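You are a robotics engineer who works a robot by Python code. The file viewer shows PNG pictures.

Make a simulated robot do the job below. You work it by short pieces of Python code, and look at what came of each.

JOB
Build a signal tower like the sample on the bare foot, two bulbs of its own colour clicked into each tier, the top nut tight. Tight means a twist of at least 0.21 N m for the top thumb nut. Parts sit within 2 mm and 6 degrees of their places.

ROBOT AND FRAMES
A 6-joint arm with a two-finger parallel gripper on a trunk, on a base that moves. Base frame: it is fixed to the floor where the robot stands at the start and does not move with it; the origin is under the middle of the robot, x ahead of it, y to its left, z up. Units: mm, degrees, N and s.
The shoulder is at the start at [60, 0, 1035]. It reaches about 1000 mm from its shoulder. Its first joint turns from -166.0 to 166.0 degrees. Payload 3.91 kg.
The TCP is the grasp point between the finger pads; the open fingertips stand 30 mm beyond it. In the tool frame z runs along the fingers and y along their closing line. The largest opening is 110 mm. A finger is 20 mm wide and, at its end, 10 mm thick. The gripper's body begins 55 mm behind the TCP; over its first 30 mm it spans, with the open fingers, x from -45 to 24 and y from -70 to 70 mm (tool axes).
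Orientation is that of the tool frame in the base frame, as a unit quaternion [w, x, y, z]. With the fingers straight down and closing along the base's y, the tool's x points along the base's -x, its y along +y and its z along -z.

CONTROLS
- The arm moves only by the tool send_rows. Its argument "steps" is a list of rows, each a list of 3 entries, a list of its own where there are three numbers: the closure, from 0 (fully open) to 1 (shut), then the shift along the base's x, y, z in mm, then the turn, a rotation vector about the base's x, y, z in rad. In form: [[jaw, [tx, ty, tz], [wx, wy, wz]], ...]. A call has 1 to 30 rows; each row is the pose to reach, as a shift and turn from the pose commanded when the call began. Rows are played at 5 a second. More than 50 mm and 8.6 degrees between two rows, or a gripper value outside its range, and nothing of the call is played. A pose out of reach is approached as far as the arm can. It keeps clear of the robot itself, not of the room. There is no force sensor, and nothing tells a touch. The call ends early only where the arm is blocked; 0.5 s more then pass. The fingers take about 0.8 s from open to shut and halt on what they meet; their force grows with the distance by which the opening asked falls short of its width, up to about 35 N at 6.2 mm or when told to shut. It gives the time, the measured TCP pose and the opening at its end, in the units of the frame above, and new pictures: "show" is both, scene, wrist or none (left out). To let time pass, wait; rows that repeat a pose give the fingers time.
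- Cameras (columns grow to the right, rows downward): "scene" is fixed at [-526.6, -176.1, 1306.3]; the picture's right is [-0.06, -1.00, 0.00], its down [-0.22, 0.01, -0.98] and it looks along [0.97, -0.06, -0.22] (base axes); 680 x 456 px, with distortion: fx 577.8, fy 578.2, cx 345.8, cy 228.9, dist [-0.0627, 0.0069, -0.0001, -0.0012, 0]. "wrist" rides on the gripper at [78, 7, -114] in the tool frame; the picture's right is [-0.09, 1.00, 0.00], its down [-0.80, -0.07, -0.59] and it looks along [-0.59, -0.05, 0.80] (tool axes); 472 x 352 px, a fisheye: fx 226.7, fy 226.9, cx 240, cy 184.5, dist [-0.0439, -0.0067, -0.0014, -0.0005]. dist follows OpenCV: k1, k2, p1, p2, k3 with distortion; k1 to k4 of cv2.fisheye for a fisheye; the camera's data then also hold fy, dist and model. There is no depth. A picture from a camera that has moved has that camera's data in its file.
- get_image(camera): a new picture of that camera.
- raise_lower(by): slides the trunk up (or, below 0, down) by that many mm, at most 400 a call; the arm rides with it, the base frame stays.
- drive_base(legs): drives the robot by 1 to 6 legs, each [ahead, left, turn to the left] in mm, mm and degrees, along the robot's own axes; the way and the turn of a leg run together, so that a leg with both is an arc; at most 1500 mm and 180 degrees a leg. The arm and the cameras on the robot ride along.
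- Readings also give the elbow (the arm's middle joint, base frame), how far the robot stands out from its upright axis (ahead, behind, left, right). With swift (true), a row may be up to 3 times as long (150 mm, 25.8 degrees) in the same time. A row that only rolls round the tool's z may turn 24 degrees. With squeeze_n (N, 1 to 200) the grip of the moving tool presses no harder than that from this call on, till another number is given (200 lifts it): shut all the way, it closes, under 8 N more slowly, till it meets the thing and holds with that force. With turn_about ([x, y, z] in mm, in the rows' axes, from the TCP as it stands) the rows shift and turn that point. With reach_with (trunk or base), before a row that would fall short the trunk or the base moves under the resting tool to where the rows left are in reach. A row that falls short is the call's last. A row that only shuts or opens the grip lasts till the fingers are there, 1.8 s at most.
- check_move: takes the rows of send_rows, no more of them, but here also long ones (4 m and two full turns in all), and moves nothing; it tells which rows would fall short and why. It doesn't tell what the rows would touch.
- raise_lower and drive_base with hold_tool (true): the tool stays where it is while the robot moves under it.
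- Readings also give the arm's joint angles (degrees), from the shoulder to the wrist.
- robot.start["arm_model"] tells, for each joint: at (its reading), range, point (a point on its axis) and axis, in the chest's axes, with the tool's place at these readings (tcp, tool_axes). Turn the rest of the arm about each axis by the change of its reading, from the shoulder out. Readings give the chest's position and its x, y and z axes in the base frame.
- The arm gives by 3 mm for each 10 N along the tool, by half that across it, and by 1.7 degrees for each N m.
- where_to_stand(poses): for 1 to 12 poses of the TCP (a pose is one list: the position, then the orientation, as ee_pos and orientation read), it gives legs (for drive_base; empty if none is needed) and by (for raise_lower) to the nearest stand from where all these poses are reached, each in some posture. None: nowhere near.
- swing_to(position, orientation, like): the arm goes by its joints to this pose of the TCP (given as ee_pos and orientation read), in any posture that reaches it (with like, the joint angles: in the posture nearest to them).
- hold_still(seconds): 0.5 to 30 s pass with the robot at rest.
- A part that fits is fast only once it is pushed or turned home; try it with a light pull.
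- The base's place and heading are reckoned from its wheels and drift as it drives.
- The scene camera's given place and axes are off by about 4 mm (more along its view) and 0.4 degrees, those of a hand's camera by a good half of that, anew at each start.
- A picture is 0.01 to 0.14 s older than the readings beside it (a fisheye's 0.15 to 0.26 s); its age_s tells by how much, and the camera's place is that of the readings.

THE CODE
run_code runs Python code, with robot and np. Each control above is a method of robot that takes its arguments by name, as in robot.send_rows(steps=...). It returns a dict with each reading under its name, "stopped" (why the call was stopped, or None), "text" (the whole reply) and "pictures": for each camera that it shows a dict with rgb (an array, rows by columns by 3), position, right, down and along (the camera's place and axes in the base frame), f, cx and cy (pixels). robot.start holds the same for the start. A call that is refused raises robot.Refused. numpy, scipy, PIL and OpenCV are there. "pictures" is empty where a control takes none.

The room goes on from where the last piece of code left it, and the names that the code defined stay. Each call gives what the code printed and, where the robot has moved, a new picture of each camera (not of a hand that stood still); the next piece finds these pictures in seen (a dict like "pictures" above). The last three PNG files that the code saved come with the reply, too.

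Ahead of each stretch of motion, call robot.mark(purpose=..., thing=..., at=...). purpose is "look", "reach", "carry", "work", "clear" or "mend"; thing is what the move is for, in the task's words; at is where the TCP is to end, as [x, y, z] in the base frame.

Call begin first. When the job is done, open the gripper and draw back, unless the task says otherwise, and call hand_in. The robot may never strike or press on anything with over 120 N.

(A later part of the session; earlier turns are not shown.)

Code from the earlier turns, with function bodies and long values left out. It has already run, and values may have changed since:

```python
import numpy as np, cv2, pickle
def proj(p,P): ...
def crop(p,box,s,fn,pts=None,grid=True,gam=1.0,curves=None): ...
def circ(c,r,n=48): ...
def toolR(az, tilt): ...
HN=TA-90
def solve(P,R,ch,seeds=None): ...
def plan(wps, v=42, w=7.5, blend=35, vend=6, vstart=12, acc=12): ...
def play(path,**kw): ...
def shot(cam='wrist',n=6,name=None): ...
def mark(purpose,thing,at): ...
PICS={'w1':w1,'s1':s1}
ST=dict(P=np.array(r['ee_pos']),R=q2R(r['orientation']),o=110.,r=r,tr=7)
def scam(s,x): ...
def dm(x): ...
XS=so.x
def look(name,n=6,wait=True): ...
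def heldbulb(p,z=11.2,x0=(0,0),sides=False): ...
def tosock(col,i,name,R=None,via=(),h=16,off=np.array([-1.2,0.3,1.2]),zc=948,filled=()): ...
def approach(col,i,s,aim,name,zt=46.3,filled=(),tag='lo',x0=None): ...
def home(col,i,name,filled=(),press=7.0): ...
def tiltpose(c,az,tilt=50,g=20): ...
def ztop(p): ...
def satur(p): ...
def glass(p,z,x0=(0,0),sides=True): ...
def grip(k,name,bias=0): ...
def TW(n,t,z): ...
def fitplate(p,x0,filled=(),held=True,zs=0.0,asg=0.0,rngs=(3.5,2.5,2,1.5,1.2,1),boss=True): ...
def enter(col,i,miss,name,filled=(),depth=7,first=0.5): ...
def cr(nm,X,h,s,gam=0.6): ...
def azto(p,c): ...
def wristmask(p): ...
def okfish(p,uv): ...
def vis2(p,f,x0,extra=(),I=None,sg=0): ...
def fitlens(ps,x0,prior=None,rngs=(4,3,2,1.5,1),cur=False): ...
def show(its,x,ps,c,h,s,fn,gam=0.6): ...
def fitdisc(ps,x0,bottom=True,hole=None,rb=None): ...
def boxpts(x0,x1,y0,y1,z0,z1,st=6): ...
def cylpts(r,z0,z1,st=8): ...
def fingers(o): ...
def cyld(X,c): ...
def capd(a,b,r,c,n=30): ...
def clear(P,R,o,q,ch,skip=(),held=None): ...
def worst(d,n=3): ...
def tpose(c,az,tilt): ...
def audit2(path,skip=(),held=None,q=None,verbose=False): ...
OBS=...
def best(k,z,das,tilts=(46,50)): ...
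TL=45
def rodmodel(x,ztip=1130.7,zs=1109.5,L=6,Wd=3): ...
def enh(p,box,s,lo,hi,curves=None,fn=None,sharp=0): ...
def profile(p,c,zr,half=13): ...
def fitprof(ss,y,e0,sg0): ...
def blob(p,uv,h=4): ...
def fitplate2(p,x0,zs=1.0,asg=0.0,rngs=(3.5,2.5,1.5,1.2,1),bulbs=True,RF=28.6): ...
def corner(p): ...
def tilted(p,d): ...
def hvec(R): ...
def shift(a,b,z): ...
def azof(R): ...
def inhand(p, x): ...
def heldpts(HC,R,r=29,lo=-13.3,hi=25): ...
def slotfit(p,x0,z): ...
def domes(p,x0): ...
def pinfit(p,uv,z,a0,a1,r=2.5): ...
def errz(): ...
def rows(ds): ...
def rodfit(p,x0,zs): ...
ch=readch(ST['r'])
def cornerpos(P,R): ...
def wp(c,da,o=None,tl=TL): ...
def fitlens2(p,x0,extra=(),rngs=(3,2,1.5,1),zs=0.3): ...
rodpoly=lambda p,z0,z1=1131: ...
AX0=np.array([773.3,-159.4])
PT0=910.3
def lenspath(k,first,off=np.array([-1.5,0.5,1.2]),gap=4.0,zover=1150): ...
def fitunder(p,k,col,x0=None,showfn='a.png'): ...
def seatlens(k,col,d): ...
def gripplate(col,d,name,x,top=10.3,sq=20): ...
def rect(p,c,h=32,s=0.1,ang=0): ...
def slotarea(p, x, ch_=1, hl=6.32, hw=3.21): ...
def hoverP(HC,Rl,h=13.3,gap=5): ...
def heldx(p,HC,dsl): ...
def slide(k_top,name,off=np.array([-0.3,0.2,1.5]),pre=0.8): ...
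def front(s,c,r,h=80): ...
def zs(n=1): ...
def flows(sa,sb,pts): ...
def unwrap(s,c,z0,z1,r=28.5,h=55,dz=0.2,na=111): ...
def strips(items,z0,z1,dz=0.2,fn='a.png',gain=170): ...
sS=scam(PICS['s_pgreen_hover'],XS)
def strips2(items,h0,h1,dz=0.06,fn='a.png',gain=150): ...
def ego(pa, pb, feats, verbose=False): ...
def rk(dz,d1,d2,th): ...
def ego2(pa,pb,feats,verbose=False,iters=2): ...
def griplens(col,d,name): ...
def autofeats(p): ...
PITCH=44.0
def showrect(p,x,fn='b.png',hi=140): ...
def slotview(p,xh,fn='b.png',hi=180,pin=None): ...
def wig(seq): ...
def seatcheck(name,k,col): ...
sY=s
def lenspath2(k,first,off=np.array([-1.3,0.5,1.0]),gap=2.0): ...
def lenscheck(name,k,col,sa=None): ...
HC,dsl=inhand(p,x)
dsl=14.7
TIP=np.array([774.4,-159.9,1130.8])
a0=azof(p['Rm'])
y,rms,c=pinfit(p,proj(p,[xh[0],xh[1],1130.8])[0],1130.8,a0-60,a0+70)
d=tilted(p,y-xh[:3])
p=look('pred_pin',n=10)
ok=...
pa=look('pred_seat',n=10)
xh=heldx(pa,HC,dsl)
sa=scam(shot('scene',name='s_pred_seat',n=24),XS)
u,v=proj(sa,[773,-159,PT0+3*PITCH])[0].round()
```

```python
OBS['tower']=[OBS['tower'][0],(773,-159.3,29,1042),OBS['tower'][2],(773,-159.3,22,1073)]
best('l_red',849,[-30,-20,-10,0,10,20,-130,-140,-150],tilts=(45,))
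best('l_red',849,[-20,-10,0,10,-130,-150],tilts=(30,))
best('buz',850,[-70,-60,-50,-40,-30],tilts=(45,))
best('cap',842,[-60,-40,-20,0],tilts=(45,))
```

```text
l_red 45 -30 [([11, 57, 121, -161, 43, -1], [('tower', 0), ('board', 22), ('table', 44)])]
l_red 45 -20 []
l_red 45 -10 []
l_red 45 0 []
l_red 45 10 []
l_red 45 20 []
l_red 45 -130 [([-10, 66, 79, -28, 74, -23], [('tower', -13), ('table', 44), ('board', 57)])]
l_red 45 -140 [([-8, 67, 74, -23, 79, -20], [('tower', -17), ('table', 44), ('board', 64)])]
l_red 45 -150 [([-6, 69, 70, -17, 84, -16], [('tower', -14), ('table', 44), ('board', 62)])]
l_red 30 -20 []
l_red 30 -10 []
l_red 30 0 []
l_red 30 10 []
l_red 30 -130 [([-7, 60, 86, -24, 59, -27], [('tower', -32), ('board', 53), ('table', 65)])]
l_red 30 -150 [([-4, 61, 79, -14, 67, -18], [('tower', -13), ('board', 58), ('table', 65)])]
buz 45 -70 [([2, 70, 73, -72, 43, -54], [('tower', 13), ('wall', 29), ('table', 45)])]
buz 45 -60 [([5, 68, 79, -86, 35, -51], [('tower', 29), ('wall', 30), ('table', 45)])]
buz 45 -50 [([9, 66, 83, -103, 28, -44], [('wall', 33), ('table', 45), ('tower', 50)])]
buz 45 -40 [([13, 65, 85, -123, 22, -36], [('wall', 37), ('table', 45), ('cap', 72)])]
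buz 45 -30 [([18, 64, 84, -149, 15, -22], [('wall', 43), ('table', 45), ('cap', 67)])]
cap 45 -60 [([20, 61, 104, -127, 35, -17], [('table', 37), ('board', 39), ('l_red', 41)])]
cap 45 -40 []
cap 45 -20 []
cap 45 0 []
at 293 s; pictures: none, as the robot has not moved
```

```python
print([ (j['range']) for j in robot.start['arm_model']['joints']] if isinstance(robot.start['arm_model'],dict) and 'joints' in robot.start['arm_model'] else robot.start['arm_model'])
keep=OBS.pop('l_red')
for tl in (0,10,20,30,45):
    for da in (-180,-160,-140,-120,-100,-80,-60,-45,-30,-15,0,20):
        P,R=tpose([701.6,-265.8,852],HN+da,tl); so=solve(P,R,ch)
        out=[(q.round().astype(int).tolist(),worst(clear(P,R,72,q,ch))[:2]) for q in so if q[4]>0]
        out=[o for o in out if o[1][0][1]>8]
        if out: print(tl,da,out)
OBS['l_red']=keep
```

```text
{'at': [-3.76, 19.17, 0.0, 71.86, 0.0, 88.97, 3.77], 'range': [[-164.0, 164.0], [-84.0, 118.0], [0.0, 0.0], [2.0, 152.0], [-164.0, 164.0], [-115.0, 115.0], [-172.0, 172.0]], 'point': [[59.3, 0.0, -179.8], [59.2, 0.0, 0.2], [101.3, 2.8, 122.0], [152.6, 6.2, 422.8], [266.7, 13.7, 370.8], [515.2, -35.2, 366.6], [515.2, -35.2, 296.6]], 'axis': [[0.0008, 0.0, -1.0], [-0.0657, 0.9978, -0.0001], [0.0, 0.0, 0.0], [-0.0657, 0.9978, -0.0001], [0.9977, 0.0656, -0.0172], [-0.0657, 0.9978, -0.0001], [0.0008, -0.0001, -1.0]], 'slides': [False, False, False, False, False, False, False], 'tcp': [515.3, -35.2, 161.6], 'tool_axes': [[-1.0, 0.0, -0.0008], [0.0, 1.0, -0.0001], [0.0008, -0.0001, -1.0]]}
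0 -120 [([3, 52, 95, 0, 33, -64], [('tower', 11), ('board', 43)])]
0 -100 [([3, 52, 94, 0, 34, -84], [('tower', 14), ('board', 29)])]
0 -80 [([3, 52, 94, 0, 34, -104], [('tower', 15), ('board', 22)])]
0 -60 [([3, 52, 93, 0, 35, -124], [('tower', 15), ('board', 25)])]
0 -45 [([3, 52, 93, 0, 35, -138], [('tower', 14), ('board', 27)])]
0 -30 [([2, 52, 93, 0, 35, -153], [('tower', 12), ('board', 33)])]
0 -15 [([2, 52, 93, 0, 35, -168], [('tower', 10), ('board', 42)])]
10 -180 [([2, 54, 89, 0, 47, -2], [('tower', 12), ('board', 34)])]
10 20 [([4, 50, 97, 10, 24, 147], [('tower', 11), ('board', 67)])]
20 -180 [([2, 58, 81, -1, 61, -2], [('tower', 21), ('board', 35)])]
20 -45 [([4, 51, 113, -90, 13, -52], [('tower', 9), ('board', 27)])]
20 -30 [([11, 50, 114, -120, 7, -43], [('tower', 15), ('board', 32)])]
20 20 [([7, 49, 99, 34, 17, 120], [('tower', 34), ('board', 64)])]
30 -180 [([1, 62, 73, -1, 74, -1], [('tower', 27), ('board', 37)])]
30 0 [([13, 49, 102, 92, 7, 76], [('tower', 33), ('board', 45)])]
30 20 [([15, 49, 100, 73, 18, 76], [('tower', 34), ('board', 55)])]
45 -180 [([1, 70, 61, -1, 93, -1], [('tower', 23), ('board', 42)])]
45 0 [([25, 55, 114, 148, 36, 8], [('tower', 33), ('board', 34)])]
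45 20 [([27, 54, 105, 111, 34, 28], [('tower', 34), ('board', 34)])]
at 293 s; pictures: none, as the robot has not moved
```

```python
keep=OBS.pop('l_red')
for da in (-165,-170,-175,-180,-190):
    P,R=tpose([701.6,-265.8,849],HN+da,45); so=solve(P,R,ch)
    print(da,[(q.round().astype(int).tolist(),worst(clear(P,R,76,q,ch))) for q in so if q[4]>0 and abs(q[3])<90])
OBS['l_red']=keep
P0=ST['P'].copy(); R0=ST['R'].copy()
back=P0-R0[:,2]*62
Pg,Rg=tpose([701.6,-265.8,860],HN-180,TL)
for m1,d1,m2,d2 in [([850,-215,1080],-128,[775,-290,990],-168),([845,-225,1085],-135,[765,-295,1000],-175),([840,-230,1070],-140,[755,-295,980],-178)]:
    wps=[(back,R0,76),(np.array(m1,float),toolR(HN+d1,TL),76),(np.array(m2,float),toolR(HN+d2,TL),76),(Pg+[0,0,45],Rg,76),(Pg,Rg,76)]
    path=plan(wps,blend=40,vstart=8,vend=5)
    print(len(path),audit2(path[2:],skip=('l_red',)))
```

```text
-165 [([-3, 70, 65, -9, 89, -9], [('tower', 0), ('table', 44), ('board', 52)])]
-170 [([-1, 70, 63, -7, 91, -7], [('tower', 6), ('table', 44), ('board', 48)])]
-175 [([0, 70, 62, -4, 92, -4], [('tower', 14), ('board', 44), ('table', 44)])]
-180 [([1, 71, 61, -1, 93, -1], [('tower', 22), ('board', 40), ('table', 44)])]
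-190 [([4, 71, 60, 4, 94, 4], [('tower', 33), ('board', 33), ('table', 44)])]
rows 15 ok True [('tower', 13), ('wall', 22), ('sample', 29), ('board', 44), ('l_red', 53)] qend [ 1. 69. 62. -1. 94. -1.] max dq [3. 4. 9. 3. 9. 4.]
17 (True, np.float64(12.899763944019412), array([ 1.31, 69.45, 61.89, -1.32, 93.62, -1.48]))
rows 16 ok True [('tower', 11), ('wall', 20), ('sample', 39), ('board', 44), ('l_red', 53)] qend [ 1. 69. 62. -1. 94. -1.] max dq [3. 3. 9. 3. 9. 4.]
18 (True, np.float64(11.08252038868941), array([ 1.31, 69.45, 61.89, -1.32, 93.62, -1.48]))
rows 16 ok True [('tower', 8), ('wall', 24), ('sample', 33), ('board', 44), ('l_red', 53)] qend [ 1. 69. 62. -1. 94. -1.] max dq [3. 3. 9. 3. 9. 4.]
18 (True, np.float64(7.631716168656475), array([ 1.31, 69.45, 61.89, -1.32, 93.62, -1.48]))
at 293 s; pictures: none, as the robot has not moved
```

```python
Pg,Rg=tpose([701.6,-265.8,860],HN-186,TL)
wps=[(back,R0,76),(np.array([848,-220,1090.]),toolR(HN-132,TL),76),(np.array([765,-300,1025.]),toolR(HN-180,TL),76),(Pg+[0,0,55]+[6,-8,0],Rg,76),(Pg,Rg,76)]
path=plan(wps,blend=40,vstart=8,vend=5)
print(len(path),audit2(path,skip=('l_red',),verbose=True))
```

```text
[ 796. -149. 1068.] [-30.  42.  89. -30.  85. -32.] [('tower', 0), ('sample', 144), ('nut', 197)]
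[ 812. -142. 1085.] [-31.  42.  86. -29.  88. -33.] [('tower', 8), ('sample', 141), ('nut', 209)]
[ 827. -144. 1099.] [-31.  42.  81. -28.  93. -33.] [('tower', 23), ('sample', 127), ('wall', 200)]
[ 835. -165. 1098.] [-28.  46.  75. -26.  97. -32.] [('tower', 16), ('sample', 110), ('wall', 160)]
[ 840. -189. 1095.] [-25.  49.  69. -23. 101. -30.] [('tower', 14), ('sample', 87), ('wall', 120)]
[ 844. -211. 1090.] [-22.  52.  63. -21. 105. -27.] [('tower', 21), ('sample', 63), ('wall', 84)]
[ 839. -228. 1083.] [-19.  55.  59. -18. 108. -24.] [('tower', 25), ('sample', 48), ('wall', 60)]
[ 827. -240. 1073.] [-16.  56.  57. -15. 109. -20.] [('tower', 25), ('sample', 45), ('wall', 46)]
[ 814. -252. 1064.] [-13.  58.  55. -12. 110. -16.] [('tower', 22), ('wall', 35), ('sample', 53)]
[ 802. -265. 1054.] [-10.  59.  54.  -9. 111. -12.] [('wall', 26), ('tower', 27), ('sample', 71)]
[ 789. -277. 1044.] [ -7.  60.  52.  -6. 112.  -8.] [('wall', 19), ('tower', 36), ('sample', 97)]
[ 777. -289. 1034.] [ -4.  61.  51.  -3. 113.  -3.] [('wall', 15), ('tower', 48), ('sample', 128)]
[ 762. -296. 1017.] [ -1.  62.  51.   1. 111.   1.] [('wall', 18), ('tower', 55), ('sample', 157)]
[ 743. -293.  988.] [  1.  63.  55.   1. 107.   1.] [('wall', 33), ('tower', 54), ('board', 137)]
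[ 725. -288.  958.] [  2.  64.  58.   2. 102.   2.] [('wall', 48), ('tower', 53), ('board', 102)]
[ 715. -284.  932.] [ 3. 66. 60.  2. 99.  2.] [('tower', 53), ('wall', 58), ('board', 76)]
[ 712. -281.  911.] [ 3. 68. 61.  2. 97.  2.] [('tower', 45), ('board', 58), ('wall', 63)]
[ 710. -279.  896.] [ 3. 69. 61.  2. 95.  2.] [('tower', 39), ('board', 46), ('l_red', 59)]
[ 710. -277.  888.] [ 3. 70. 61.  2. 94.  2.] [('tower', 36), ('board', 41), ('l_red', 53)]
rows 19 ok True [('tower', 0), ('wall', 15), ('board', 41), ('sample', 45), ('l_red', 53)] qend [ 3. 70. 61.  2. 94.  2.] max dq [3. 3. 6. 3. 5. 4.]
19 (True, np.float64(0.3924401032311593), array([ 2.84, 69.53, 61.03,  1.85, 94.39,  1.9 ]))
at 293 s; pictures: none, as the robot has not moved
```

```python
for t1,t2,m2 in [(40,36,[762,-288,1020.]),(42,38,[760,-285,1015.]),(38,34,[762,-290,1015.])]:
    wps=[(back+hvec(R0)*-6,R0,76),(np.array([852,-218,1085.]),toolR(HN-132,t1),76),(np.array(m2),toolR(HN-180,t2),76),(Pg+[0,0,55]+[4,-5,0],Rg,76),(Pg,Rg,76)]
    path=plan(wps,blend=40,vstart=8,vend=5)
    print(len(path),audit2(path[2:],skip=('l_red',),verbose=(t1==40)))
```

```text
[ 831. -141. 1098.] [-32.  42.  81. -28.  92. -34.] [('tower', 26), ('sample', 125), ('wall', 203)]
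[ 839. -160. 1097.] [-29.  45.  76. -25.  95. -32.] [('tower', 20), ('sample', 113), ('wall', 166)]
[ 844. -183. 1092.] [-25.  48.  70. -22.  98. -30.] [('tower', 17), ('sample', 94), ('wall', 129)]
[ 848. -206. 1087.] [-22.  51.  64. -19. 101. -27.] [('tower', 25), ('sample', 76), ('wall', 96)]
[ 844. -223. 1080.] [-19.  53.  61. -16. 103. -24.] [('tower', 28), ('sample', 63), ('wall', 74)]
[ 831. -234. 1070.] [-16.  53.  60. -14. 103. -20.] [('tower', 22), ('sample', 61), ('wall', 64)]
[ 818. -245. 1060.] [-14.  54.  60. -11. 103. -15.] [('tower', 19), ('wall', 57), ('sample', 67)]
[ 804. -255. 1050.] [-11.  55.  59.  -8. 103. -11.] [('tower', 22), ('wall', 52), ('sample', 82)]
[ 790. -266. 1041.] [ -8.  56.  59.  -5. 102.  -7.] [('tower', 28), ('wall', 48), ('sample', 103)]
[ 777. -276. 1031.] [ -5.  56.  59.  -2. 102.  -3.] [('tower', 37), ('wall', 47), ('sample', 128)]
[ 762. -284. 1016.] [ -2.  57.  59.   0. 100.   1.] [('tower', 46), ('wall', 52), ('sample', 155)]
[ 742. -286.  989.] [  0.  60.  60.   1. 100.   1.] [('tower', 47), ('wall', 53), ('board', 136)]
[ 724. -284.  959.] [  2.  63.  60.   2. 100.   2.] [('tower', 49), ('wall', 57), ('board', 101)]
[ 714. -281.  933.] [ 3. 66. 61.  2. 99.  2.] [('tower', 51), ('wall', 61), ('board', 75)]
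[ 711. -280.  911.] [ 3. 67. 61.  2. 97.  2.] [('tower', 45), ('board', 58), ('wall', 64)]
[ 710. -278.  896.] [ 3. 69. 61.  2. 95.  2.] [('tower', 39), ('board', 46), ('l_red', 59)]
[ 710. -277.  888.] [ 3. 70. 61.  2. 94.  2.] [('tower', 36), ('board', 41), ('l_red', 53)]
rows 17 ok True [('tower', 17), ('board', 41), ('wall', 47), ('l_red', 53), ('table', 55)] qend [ 3. 70. 61.  2. 94.  2.] max dq [3. 3. 9. 3. 9. 4.]
19 (True, np.float64(17.431865954524547), array([ 2.84, 69.53, 61.03,  1.85, 94.39,  1.9 ]))
rows 17 ok True [('tower', 17), ('board', 41), ('wall', 45), ('l_red', 53), ('sample', 53)] qend [ 3. 70. 61.  2. 94.  2.] max dq [3. 3. 9. 3. 9. 4.]
19 (True, np.float64(16.82585547776969), array([ 2.84, 69.53, 61.03,  1.85, 94.39,  1.9 ]))
rows 17 ok True [('tower', 17), ('board', 41), ('wall', 52), ('l_red', 53), ('table', 55)] qend [ 3. 70. 61.  2. 94.  2.] max dq [3. 3. 9. 3. 9. 4.]
19 (True, np.float64(17.46315576918692), array([ 2.84, 69.53, 61.03,  1.85, 94.39,  1.9 ]))
at 293 s; pictures: none, as the robot has not moved
```

```python
wps=[(back+hvec(R0)*-8,R0,76),(np.array([858,-218,1088.]),toolR(HN-132,40),76),(np.array([764,-291,1022.]),toolR(HN-180,36),76),(Pg+[0,0,55]+[4,-5,0],Rg,76),(Pg,Rg,76)]
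mark('clear','red plate',back)
play([(P0,R0,76)])
path=plan(wps,blend=40,vstart=8,vend=5)
g_,mc,_=audit2(path[2:],skip=('l_red',)); assert g_ and mc>16
mark('reach','red lens',Pg)
play(path)
p=look('lred_pre',n=8)
x,rms,cs=fitlens2(p,np.array([701.6,-265.8,876.]),zs=0.3); d=tilted(p,x[:3]-corner(p)); print(x,rms,d)
crop(p,(180,95,305,210),8,'a.png',gam=0.7,curves=cs)
s=scam(shot('scene',name='s_lred_pre',n=24),XS); sR=s
strips([(sS,(1078,-216)),(s,AX0)],885,1075,dz=0.19,fn='b.png',gain=200)
```

```text
t 294.2 cmd [ 787.41 -152.9  1058.77] err [-2.91 -1.    3.33] rot [0.08 0.06 0.16] open 75.9 q [-29.1  42.   90.5 -30.7  83.3 -32.2] chz 1109.7 
rows 17 ok True [('tower', 22), ('board', 41), ('wall', 44), ('l_red', 53), ('table', 55)] qend [ 3. 70. 61.  2. 94.  2.] max dq [3. 3. 9. 3. 9. 4.]
t 299.2 cmd [ 709.61 -277.45  888.28] err [-0.91  1.35  0.72] rot [0.07 0.15 0.02] open 75.9 q [ 2.8 69.  61.7  1.9 94.   2.2] chz 1110.0 
lred_pre off [-0.96  0.6   1.35]
[ 701.46 -264.73  876.76] 0.2921427043954911 [-0.1   0.95 15.4 ]
at 300 s; pictures: scene, wrist, a.png, b.png
```

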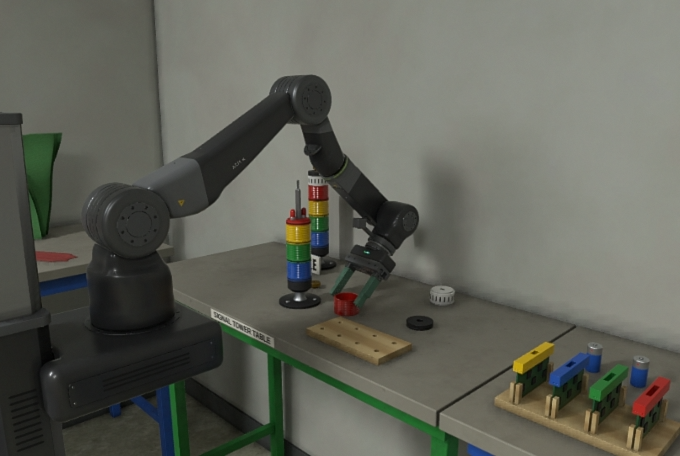

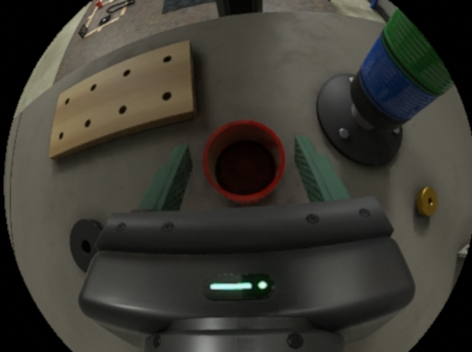

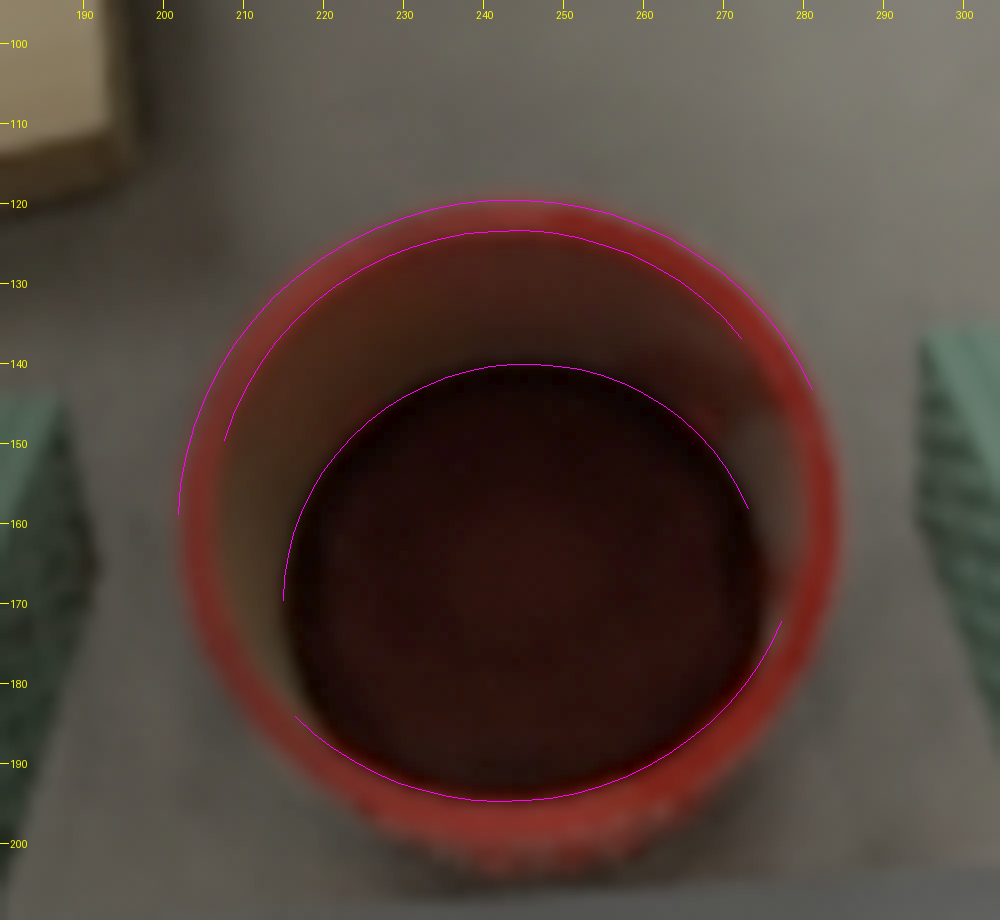

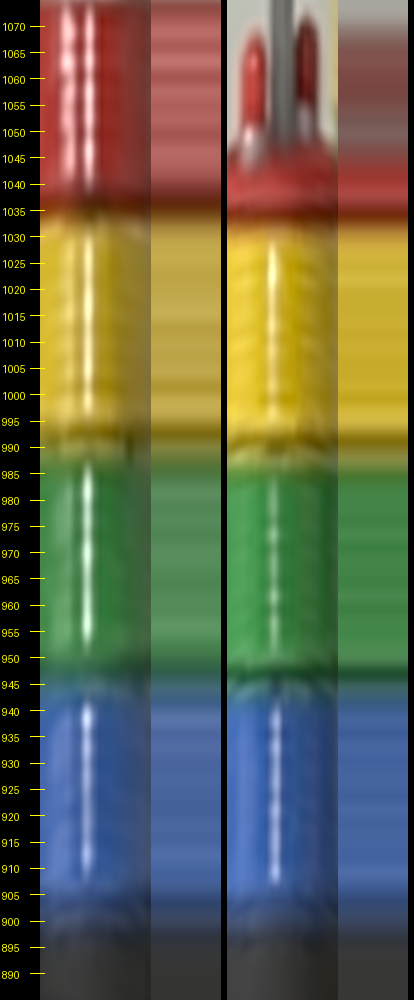

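```python
HC=griplens('red',d,'red lens'); print(HC)
OBS.pop('l_red',None)
P0=ST['P'].copy(); R0=ST['R'].copy()
held=HC+np.r_[circ([0,0,0],28.5,24),circ([0,0,-36],28.5,24)]@R0
for dap in (-112,-120):
    Rl=toolR(HN+dap,TL)
    tgt=np.r_[AX0+[0.2,-0.2],PT0+3*PITCH+2.0+36]-Rl@HC-np.array([-0.5,0.0,1.0])
    wps=[(P0+[0,0,60],R0,None),(np.array([745,-262,1060.]),toolR(HN-160,40),None),(np.array([780,-215,1200.]),toolR(HN+dap-8,43),None),(tgt*[1,1,0]+[0,0,1206],Rl,None),(tgt+[0,0,8],Rl,None)]
    path=plan(wps,blend=40,vstart=6,vend=8)+[(tgt+[0,0,3],Rl,0),(tgt,Rl,0)]
    print(len(path),audit2(path[1:-7],held=held,verbose=(dap==-112)),audit2(path))
for P,R,o in path:
    c=P+R@HC; print(np.round(c-[0,0,36],1),round(np.hypot(*(c[:2]-AX0)),1))
```

```text
t 301.4 cmd [ 710.44 -277.    876.89] err [-0.54  3.1   2.41] rot [ 0.2  -0.27 -0.16] open 56.2 q [ 2.6 70.1 61.3  2.3 93.4  2. ] chz 1110.0 
lred_grip off [-0.46  1.93  1.87]
[ 702.33 -263.54  877.25] 0.2276527018470864 [-0.33  0.19 26.77]
[ 8.71  0.19 10.86]
[ 710. -277.  912.] [ 3. 67. 62.  2. 96.  2.] [('tower', 45), ('board', 49), ('wall', 67)]
[ 714. -276.  945.] [ 2. 64. 62.  1. 98.  1.] [('tower', 55), ('wall', 66), ('board', 72)]
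[ 722. -272.  980.] [-1. 60. 64. -2. 99. -3.] [('tower', 49), ('wall', 67), ('board', 104)]
[ 732. -268. 1014.] [ -3.  56.  65.  -5. 100.  -7.] [('tower', 43), ('wall', 69), ('board', 137)]
[ 741. -263. 1047.] [ -5.  53.  66.  -8. 101. -11.] [('tower', 37), ('wall', 75), ('sample', 134)]
[ 749. -256. 1077.] [ -8.  50.  67. -12. 102. -16.] [('tower', 32), ('wall', 82), ('sample', 128)]
[ 756. -248. 1103.] [-11.  47.  68. -15. 103. -21.] [('tower', 30), ('wall', 92), ('sample', 129)]
[ 762. -239. 1129.] [-13.  44.  69. -18. 104. -25.] [('tower', 31), ('wall', 104), ('sample', 137)]
[ 769. -230. 1154.] [-16.  42.  70. -22. 105. -30.] [('tower', 25), ('wall', 118), ('sample', 152)]
[ 775. -222. 1180.] [-18.  39.  71. -25. 105. -36.] [('tower', 30), ('wall', 134), ('sample', 171)]
[ 781. -203. 1199.] [-21.  36.  73. -27. 105. -39.] [('tower', 32), ('wall', 159), ('sample', 193)]
[ 786. -168. 1201.] [-26.  34.  78. -28. 104. -39.] [('tower', 34), ('wall', 195), ('sample', 196)]
rows 12 ok True [('tower', 25), ('board', 49), ('wall', 66), ('table', 79), ('cap', 111)] qend [-26.  34.  78. -28. 104. -39.] max dq [5. 4. 5. 3. 3. 5.]
rows 20 ok True [('tower', 5), ('board', 44), ('table', 56), ('wall', 66), ('cap', 95)] qend [-28.  42.  87. -27.  89. -31.] max dq [5. 4. 5. 3. 4. 5.]
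20 (True, np.float64(25.475165177435333), array([-26.22,  33.59,  77.72, -28.46, 103.54, -39.05])) (True, np.float64(5.317675110434692), array([-27.94,  41.56,  86.72, -27.47,  88.99, -30.73]))
rows 11 ok True [('tower', 25), ('board', 49), ('wall', 66), ('table', 79), ('cap', 111)] qend [-25.  35.  74. -25. 108. -34.] max dq [5. 4. 5. 3. 3. 5.]
rows 19 ok True [('tower', 5), ('board', 44), ('table', 56), ('wall', 66), ('cap', 95)] qend [-26.  43.  83. -24.  93. -27.] max dq [5. 4. 5. 3. 4. 5.]
19 (True, np.float64(25.28729592513063), array([-24.69,  35.34,  74.39, -24.99, 107.64, -34.32])) (True, np.float64(5.443845601604732), array([-26.23,  43.06,  83.16, -23.59,  92.99, -27.1 ]))
[ 702.8 -265.5  851. ] 127.4
[ 702.8 -265.5  874. ] 127.4
[ 705.4 -264.4  906.4] 125.0
[ 712.9 -261.7  940.7] 118.9
[ 721.3 -258.9  974.5] 112.3
[ 729.7 -255.6 1008.1] 105.6
[ 737.6 -249.2 1041. ] 96.7
[ 744.9 -240.3 1073.2] 85.8
[ 752.4 -231.3 1105.3] 74.9
[ 760.2 -222.3 1137.4] 64.3
[ 767.3 -203.9 1160.8] 44.9
[ 772.4 -171.  1163.3] 11.6
[ 774.  -159.6 1137.7] 0.7
[ 774.  -159.6 1105.8] 0.7
[ 774.  -159.6 1080.7] 0.7
[ 774.  -159.6 1062.6] 0.7
[ 774.  -159.6 1051.3] 0.7
[ 774.  -159.6 1046.3] 0.7
[ 774.  -159.6 1043.3] 0.7
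at 302 s; pictures: scene, wrist, a.png
```

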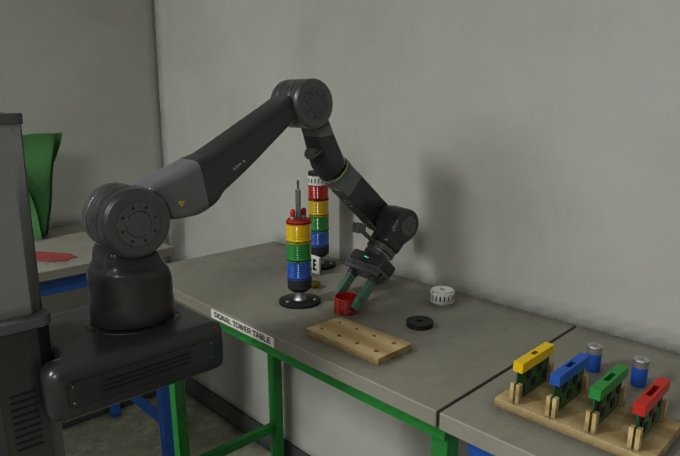

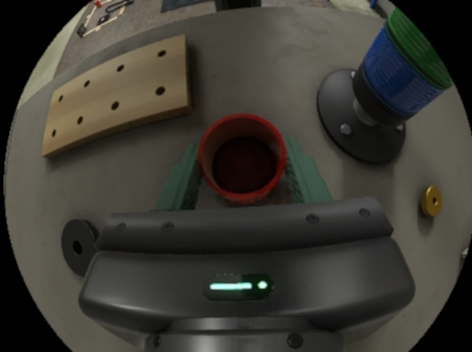

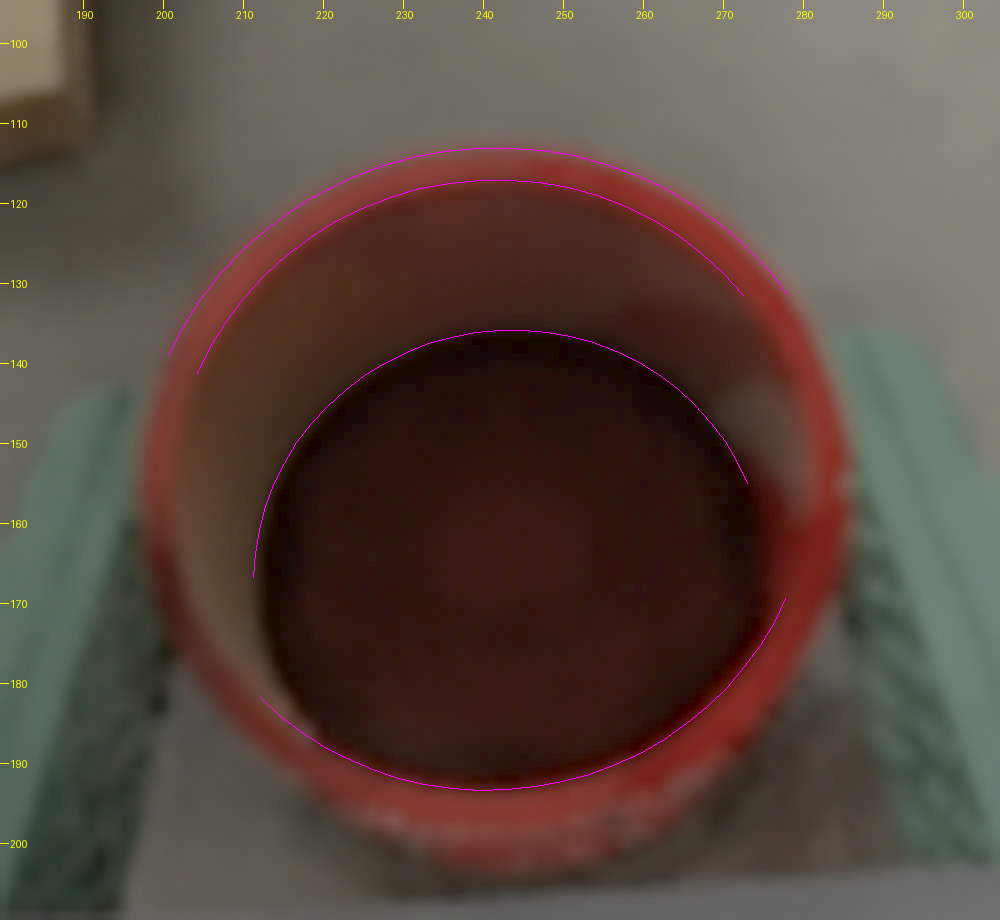

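```python
dap=-112; Rl=toolR(HN+dap,TL)
tgt=np.r_[AX0+[0.2,0.2],PT0+3*PITCH+2.0+36]-Rl@HC-np.array([-0.5,0.3,1.0])
wps=[(P0+[0,0,60],R0,None),(np.array([745,-262,1060.]),toolR(HN-160,40),None),(np.array([780,-215,1195.]),toolR(HN+dap-8,43),None),(tgt*[1,1,0]+[0,0,1200],Rl,None),(tgt+[0,0,8],Rl,None)]
path=plan(wps,blend=40,vstart=6,vend=8)+[(tgt+[0,0,3],Rl,0),(tgt,Rl,0)]
g_,mc,_=audit2(path[1:-7],held=held); assert g_ and mc>18
mark('carry','red lens',tgt)
play(path)
pa,sa,d=lenscheck('lred_low',3,'red')
```

```text
rows 12 ok True [('tower', 24), ('board', 49), ('wall', 66), ('table', 79), ('cap', 111)] qend [-26.  34.  78. -28. 103. -39.] max dq [5. 4. 5. 3. 3. 5.]
t 306.9 cmd [ 787.18 -155.29 1080.82] err [-1.68  0.79 -0.52] rot [-0.06  0.28 -0.18] open 56.2 q [-27.9  41.4  86.8 -27.5  89.2 -30.7] chz 1109.1 
lred_low off [-1.77  0.45 -0.35]
lens [ 772.3  -159.01 1079.04] 0.18 by grip [ 772.21 -159.02 1079.02] plate by rings [ 772.94 -159.33 1042.3   129.44] 0.13 plate from lens [-0.6  -0.52 -0.72]
gap 0.7155139437652451
at 307 s; pictures: scene, wrist, a.png, b.png
```

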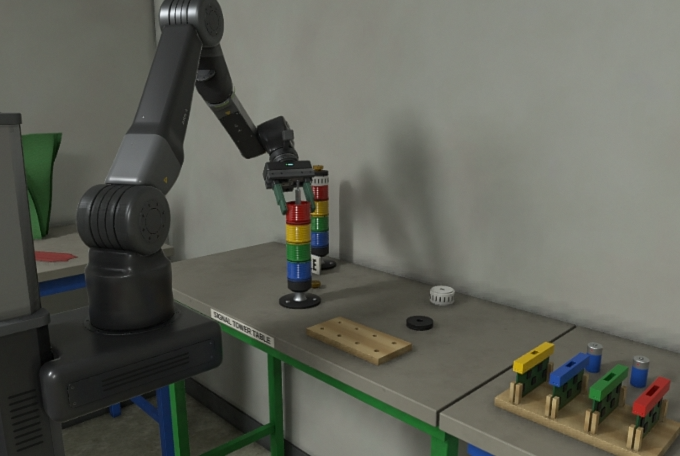

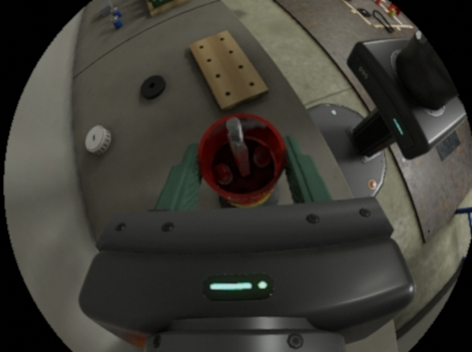

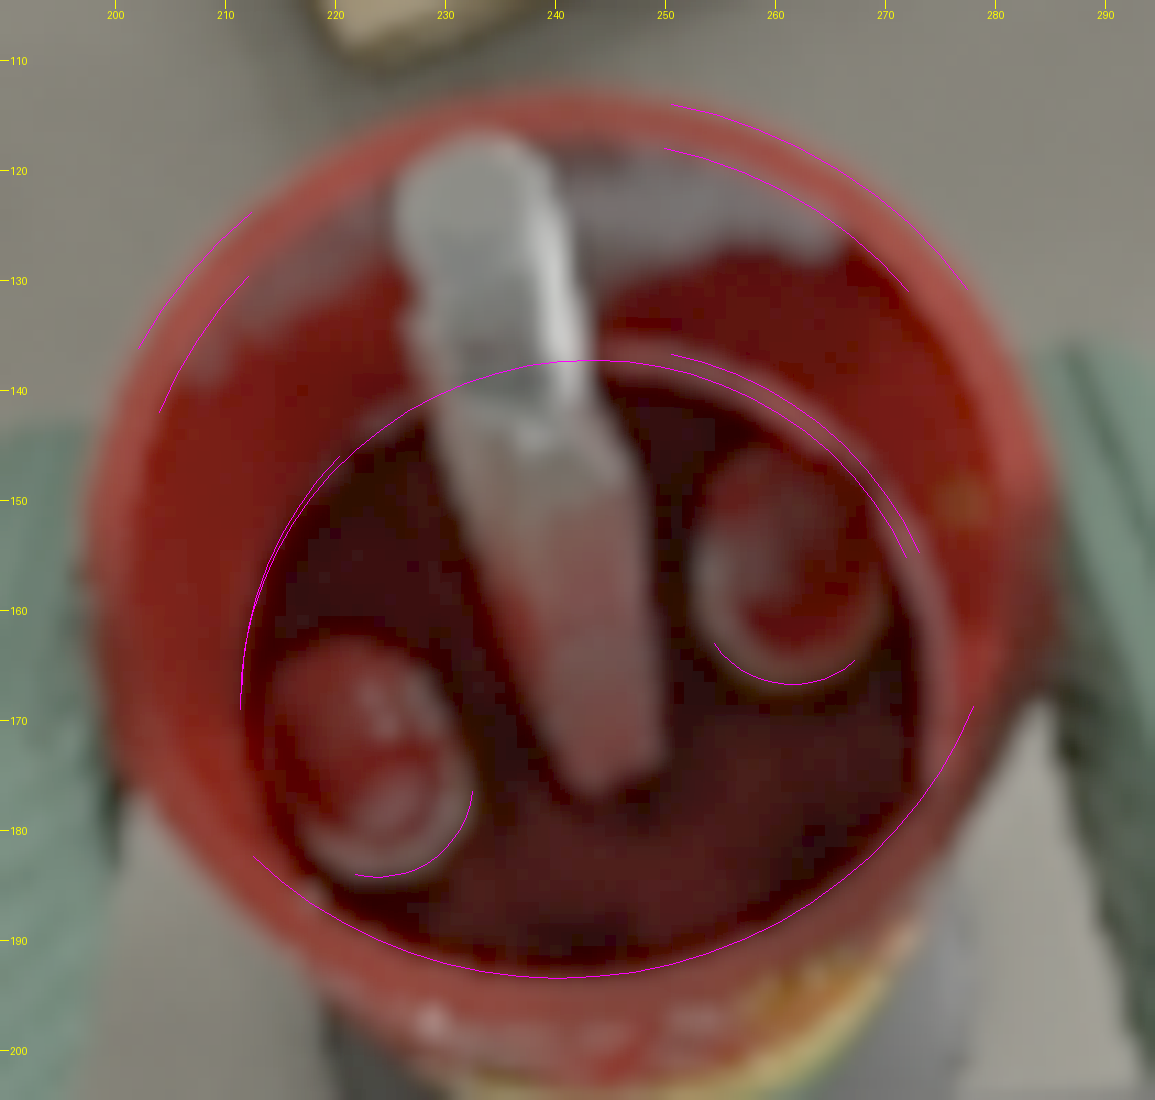

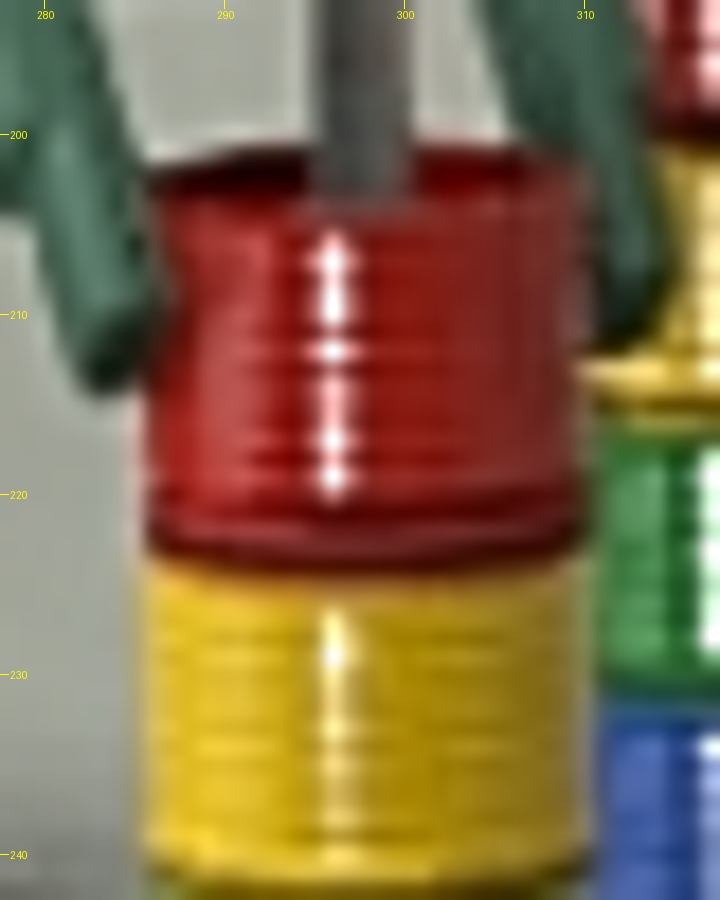

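```python
mark('carry','red lens',ST['P']+shift(-0.8,-0.25,-4.6))
rows([(-0.8,-0.25,0),(-0.8,-0.25,-1.5),(-0.8,-0.25,-3.2),(-0.8,-0.25,-4.6)])
p,s,d=lenscheck('lred_seat',3,'red',sa)
strips2([(scam(PICS['s_lyellow_seat'],XS),AX0,PT0+88),(s,AX0,PT0+132),(sa,AX0,PT0+132)],-16,40,dz=0.07,fn='c.png',gain=200)
```

```text
t 308.7 cmd [ 788.02 -155.27 1076.22] err [-1.52 -0.73  1.08] rot [-0.06  0.28 -0.18] open 56.2 q [-27.9  41.9  86.8 -27.5  88.9 -30.5] chz 1109.1 
lred_seat off [-2.53 -0.98  0.76]
lens [ 772.33 -160.39 1075.57] 0.27 by grip [ 772.29 -160.44 1075.52] plate by rings [ 771.83 -160.82 1042.3   129.4 ] 0.12 plate from lens [ 0.55 -0.21  2.78]
gap -2.7754872741645613
body [0.27 1.7 ]
finger [0.31 1.62]
lens top [0.18 1.79]
at 309 s; pictures: scene, wrist, a.png, b.png, c.png
```

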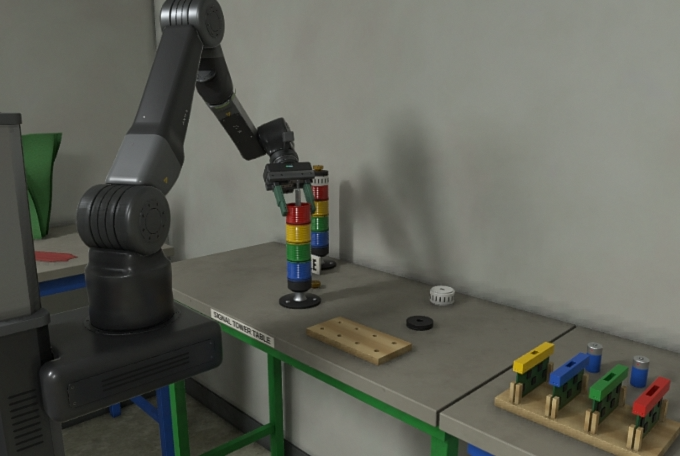

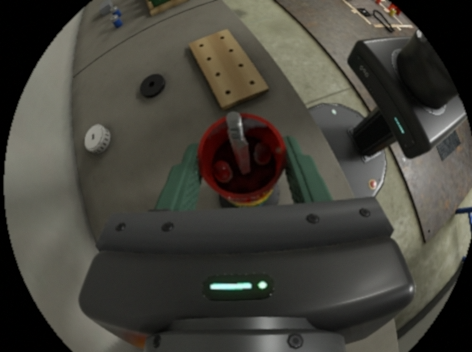

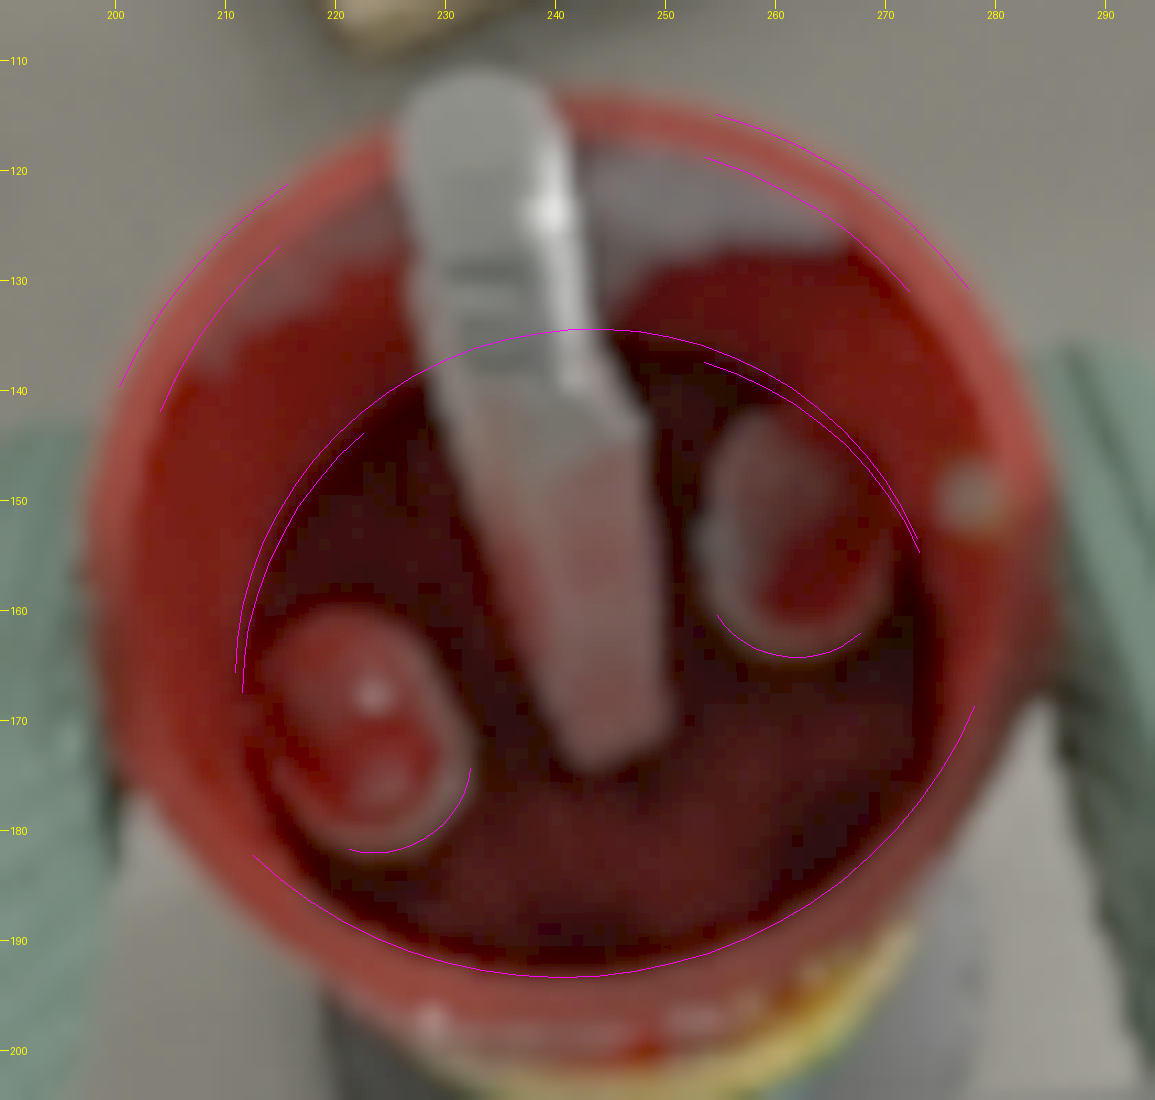

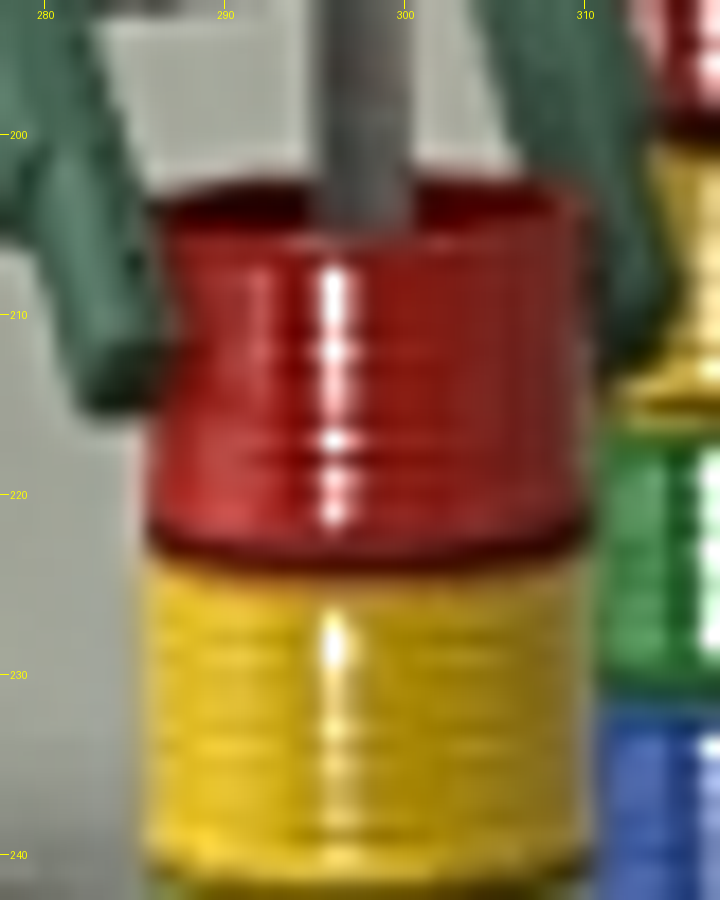

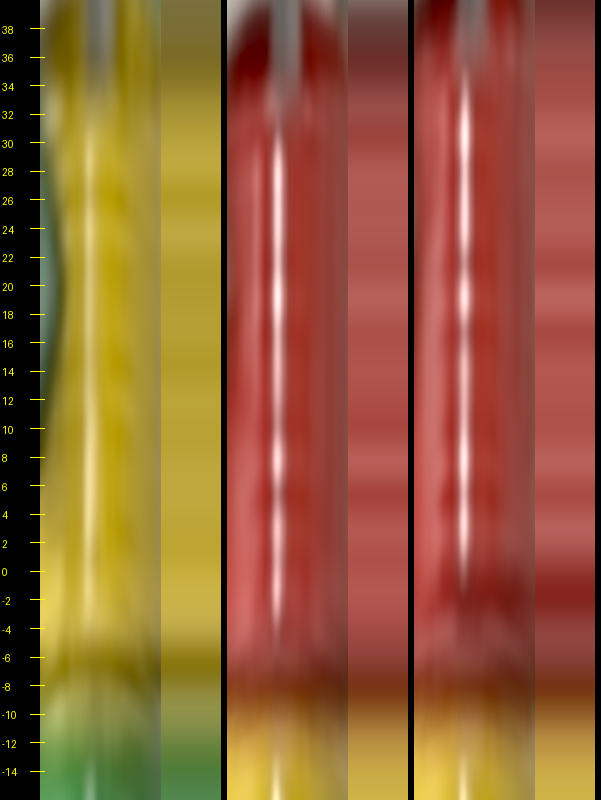

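```python
OBS['tower']=[OBS['tower'][0],(773,-159.3,29,1076),OBS['tower'][2]]
best('buz',850,[-170,-150,-130,-110,-90,-80,-70,-60,-50,-40],tilts=(30,))
best('cap',842,[-170,-150,-130,-110,-90,-80,-70,-60,-50],tilts=(30,))
for da in (-180,-160,-140,-120,-100,-80,-60,-45,-30):
    out=[]
    for z in (1150,1085):
        P,R=tpose([774,-160,z],HN+da,30); so=[q for q in solve(P,R,ch) if q[4]>0 and abs(q[3])<150]
        keep=OBS.pop('tower'); out.append([(q.round().astype(int).tolist(),worst(clear(P,R,60,q,ch))[:1]) for q in so]); OBS['tower']=keep
    print('rod',da,out)
```

```text
buz 30 -170 []
buz 30 -150 [([6, 88, 15, -17, 101, -36], [('wall', -70), ('tower', 27), ('table', 66)])]
buz 30 -130 [([4, 82, 30, -24, 86, -49], [('wall', -43), ('tower', 26), ('table', 66)])]
buz 30 -110 [([3, 77, 44, -30, 71, -60], [('wall', -5), ('tower', 30), ('table', 66)])]
buz 30 -90 [([3, 72, 56, -37, 56, -71], [('wall', 18), ('tower', 34), ('table', 66)])]
buz 30 -80 [([3, 70, 61, -40, 48, -76], [('wall', 21), ('tower', 36), ('table', 66)])]
buz 30 -70 [([4, 68, 66, -44, 41, -82], [('wall', 26), ('tower', 38), ('table', 66)])]
buz 30 -60 [([5, 67, 70, -47, 33, -88], [('wall', 29), ('tower', 43), ('table', 66)])]
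buz 30 -50 [([7, 66, 74, -50, 26, -95], [('wall', 31), ('tower', 50), ('table', 66)])]
buz 30 -40 [([8, 65, 76, -50, 20, -104], [('wall', 35), ('tower', 57), ('table', 66)])]
cap 30 -170 [([15, 71, 56, -12, 81, -20], [('table', 58), ('buz', 66), ('wall', 72)])]
cap 30 -150 [([12, 69, 63, -21, 72, -32], [('table', 58), ('board', 65), ('buz', 65)])]
cap 30 -130 [([10, 66, 72, -30, 61, -42], [('board', 54), ('table', 58), ('buz', 63)])]
cap 30 -110 [([10, 63, 81, -41, 49, -50], [('board', 51), ('table', 58), ('tower', 62)])]
cap 30 -90 [([11, 61, 90, -56, 36, -54], [('board', 51), ('table', 58), ('tower', 59)])]
cap 30 -80 [([13, 60, 94, -67, 30, -54], [('board', 49), ('table', 58), ('tower', 69)])]
cap 30 -70 [([16, 59, 98, -80, 24, -51], [('board', 51), ('table', 58), ('buz', 84)])]
cap 30 -60 [([20, 58, 101, -97, 19, -46], [('board', 54), ('table', 58), ('buz', 84)])]
cap 30 -50 [([24, 57, 102, -118, 14, -39], [('board', 56), ('table', 58), ('buz', 85)])]
rod -180 [[([-12, 34, 69, 6, 106, 11], [('wall', 151)])], [([-12, 38, 74, 6, 98, 10], [('wall', 151)])]]
rod -160 [[([-16, 34, 71, -3, 105, -5], [('wall', 158)])], [([-16, 37, 76, -2, 96, -5], [('wall', 158)])]]
rod -140 [[([-20, 32, 75, -10, 101, -20], [('wall', 179)])], [([-20, 36, 80, -10, 92, -19], [('wall', 179)])]]
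rod -120 [[([-23, 30, 80, -18, 95, -35], [('wall', 212)])], [([-23, 34, 85, -18, 86, -32], [('sample', 186)])]]
rod -100 [[([-26, 26, 86, -24, 86, -49], [('sample', 218)])], [([-26, 30, 92, -25, 77, -45], [('sample', 192)])]]
rod -80 [[([-28, 22, 93, -29, 76, -63], [('sample', 219)])], [([-28, 27, 99, -31, 67, -58], [('sample', 201)])]]
rod -60 [[([-28, 17, 100, -33, 66, -78], [('sample', 232)])], [([-28, 23, 106, -37, 56, -71], [('sample', 216)])]]
rod -45 [[([-27, 14, 104, -34, 57, -91], [('sample', 241)])], [([-26, 20, 110, -40, 47, -82], [('sample', 226)])]]
rod -30 [[([-25, 11, 107, -33, 48, -106], [('sample', 238)])], [([-24, 17, 114, -41, 38, -96], [('sample', 235)])]]
at 309 s; pictures: none, as the robot has not moved
```

```python
P0=ST['P'].copy(); R0=ST['R'].copy()
back=P0+[0,0,1]-R0[:,2]*66
T2=30
cB=np.array([746.3,-495.3,861.]); Rg=toolR(HN-49,T2)
Pg,Rg=tpose(cB-hvec(Rg)*3,HN-49,T2); print(Pg,back)
for m1,m2 in [([860,-235,1115],[790,-420,1020]),([855,-245,1120],[780,-440,1040]),([865,-230,1130],[775,-440,1030])]:
    wps=[(back+hvec(R0)*-4,R0,76),(np.array(m1,float),toolR(HN-98,39),76),(np.array(m2,float),toolR(HN-58,31),76),(Pg+[0,0,55],Rg,76),(Pg,Rg,76)]
    path=plan(wps,blend=45,vstart=8,vend=5)
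    print(len(path),audit2(path[2:],skip=('buz',),verbose=(m1[0]==860)))
```

```text
[ 747.68 -486.06  891.98] [ 832.27 -140.46 1123.89]
[ 835. -152. 1119.] [-30.  43.  77. -27.  97. -34.] [('tower', 27), ('sample', 123), ('wall', 180)]
[ 848. -185. 1120.] [-28.  43.  74. -29.  93. -41.] [('tower', 21), ('sample', 109), ('wall', 165)]
[ 854. -224. 1114.] [-25.  45.  73. -32.  88. -48.] [('tower', 27), ('sample', 100), ('wall', 141)]
[ 850. -260. 1102.] [-22.  45.  73. -35.  81. -55.] [('tower', 48), ('sample', 105), ('wall', 125)]
[ 838. -294. 1085.] [-18.  46.  76. -37.  73. -62.] [('tower', 65), ('sample', 109), ('wall', 112)]
[ 825. -327. 1068.] [-14.  46.  77. -39.  64. -68.] [('tower', 73), ('wall', 97), ('sample', 116)]
[ 812. -361. 1051.] [-10.  47.  78. -41.  56. -76.] [('tower', 70), ('wall', 83), ('sample', 131)]
[ 800. -394. 1033.] [ -6.  49.  78. -41.  49. -84.] [('tower', 56), ('wall', 67), ('sample', 152)]
[ 786. -424. 1012.] [ -2.  51.  78. -41.  42. -92.] [('tower', 51), ('wall', 54), ('cap', 166)]
[ 770. -451.  986.] [  1.  54.  76. -42.  37. -97.] [('wall', 44), ('tower', 52), ('cap', 139)]
[ 756. -473.  961.] [   4.   57.   75.  -42.   33. -101.] [('wall', 37), ('tower', 58), ('cap', 119)]
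[ 749. -484.  937.] [   6.   60.   74.  -43.   30. -103.] [('wall', 34), ('tower', 59), ('buz', 103)]
[ 748. -486.  916.] [   6.   62.   74.  -45.   28. -100.] [('wall', 33), ('tower', 55), ('buz', 83)]
[ 748. -486.  900.] [  6.  63.  75. -48.  27. -97.] [('wall', 33), ('tower', 52), ('buz', 70)]
[ 748. -486.  892.] [  6.  64.  75. -49.  26. -96.] [('wall', 33), ('tower', 51), ('buz', 63)]
rows 15 ok True [('tower', 21), ('wall', 33), ('buz', 63), ('table', 77), ('cap', 88)] qend [  6.  64.  75. -49.  26. -96.] max dq [ 4.  3. 10.  3.  8.  8.]
17 (True, np.float64(21.299057146635253), array([  6.32,  64.24,  74.57, -48.96,  26.31, -96.13]))
rows 15 ok True [('tower', 20), ('wall', 33), ('buz', 63), ('table', 77), ('cap', 88)] qend [  6.  64.  75. -49.  26. -96.] max dq [ 4.  3. 10.  3.  8.  9.]
17 (True, np.float64(19.74902816538997), array([  6.32,  64.24,  74.57, -48.96,  26.31, -96.13]))
rows 15 ok True [('tower', 26), ('wall', 33), ('buz', 63), ('table', 77), ('cap', 88)] qend [  6.  64.  75. -49.  26. -96.] max dq [ 4.  3. 10.  3.  9.  9.]
17 (True, np.float64(25.775752740134784), array([  6.32,  64.24,  74.57, -48.96,  26.31, -96.13]))
at 309 s; pictures: none, as the robot has not moved
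```

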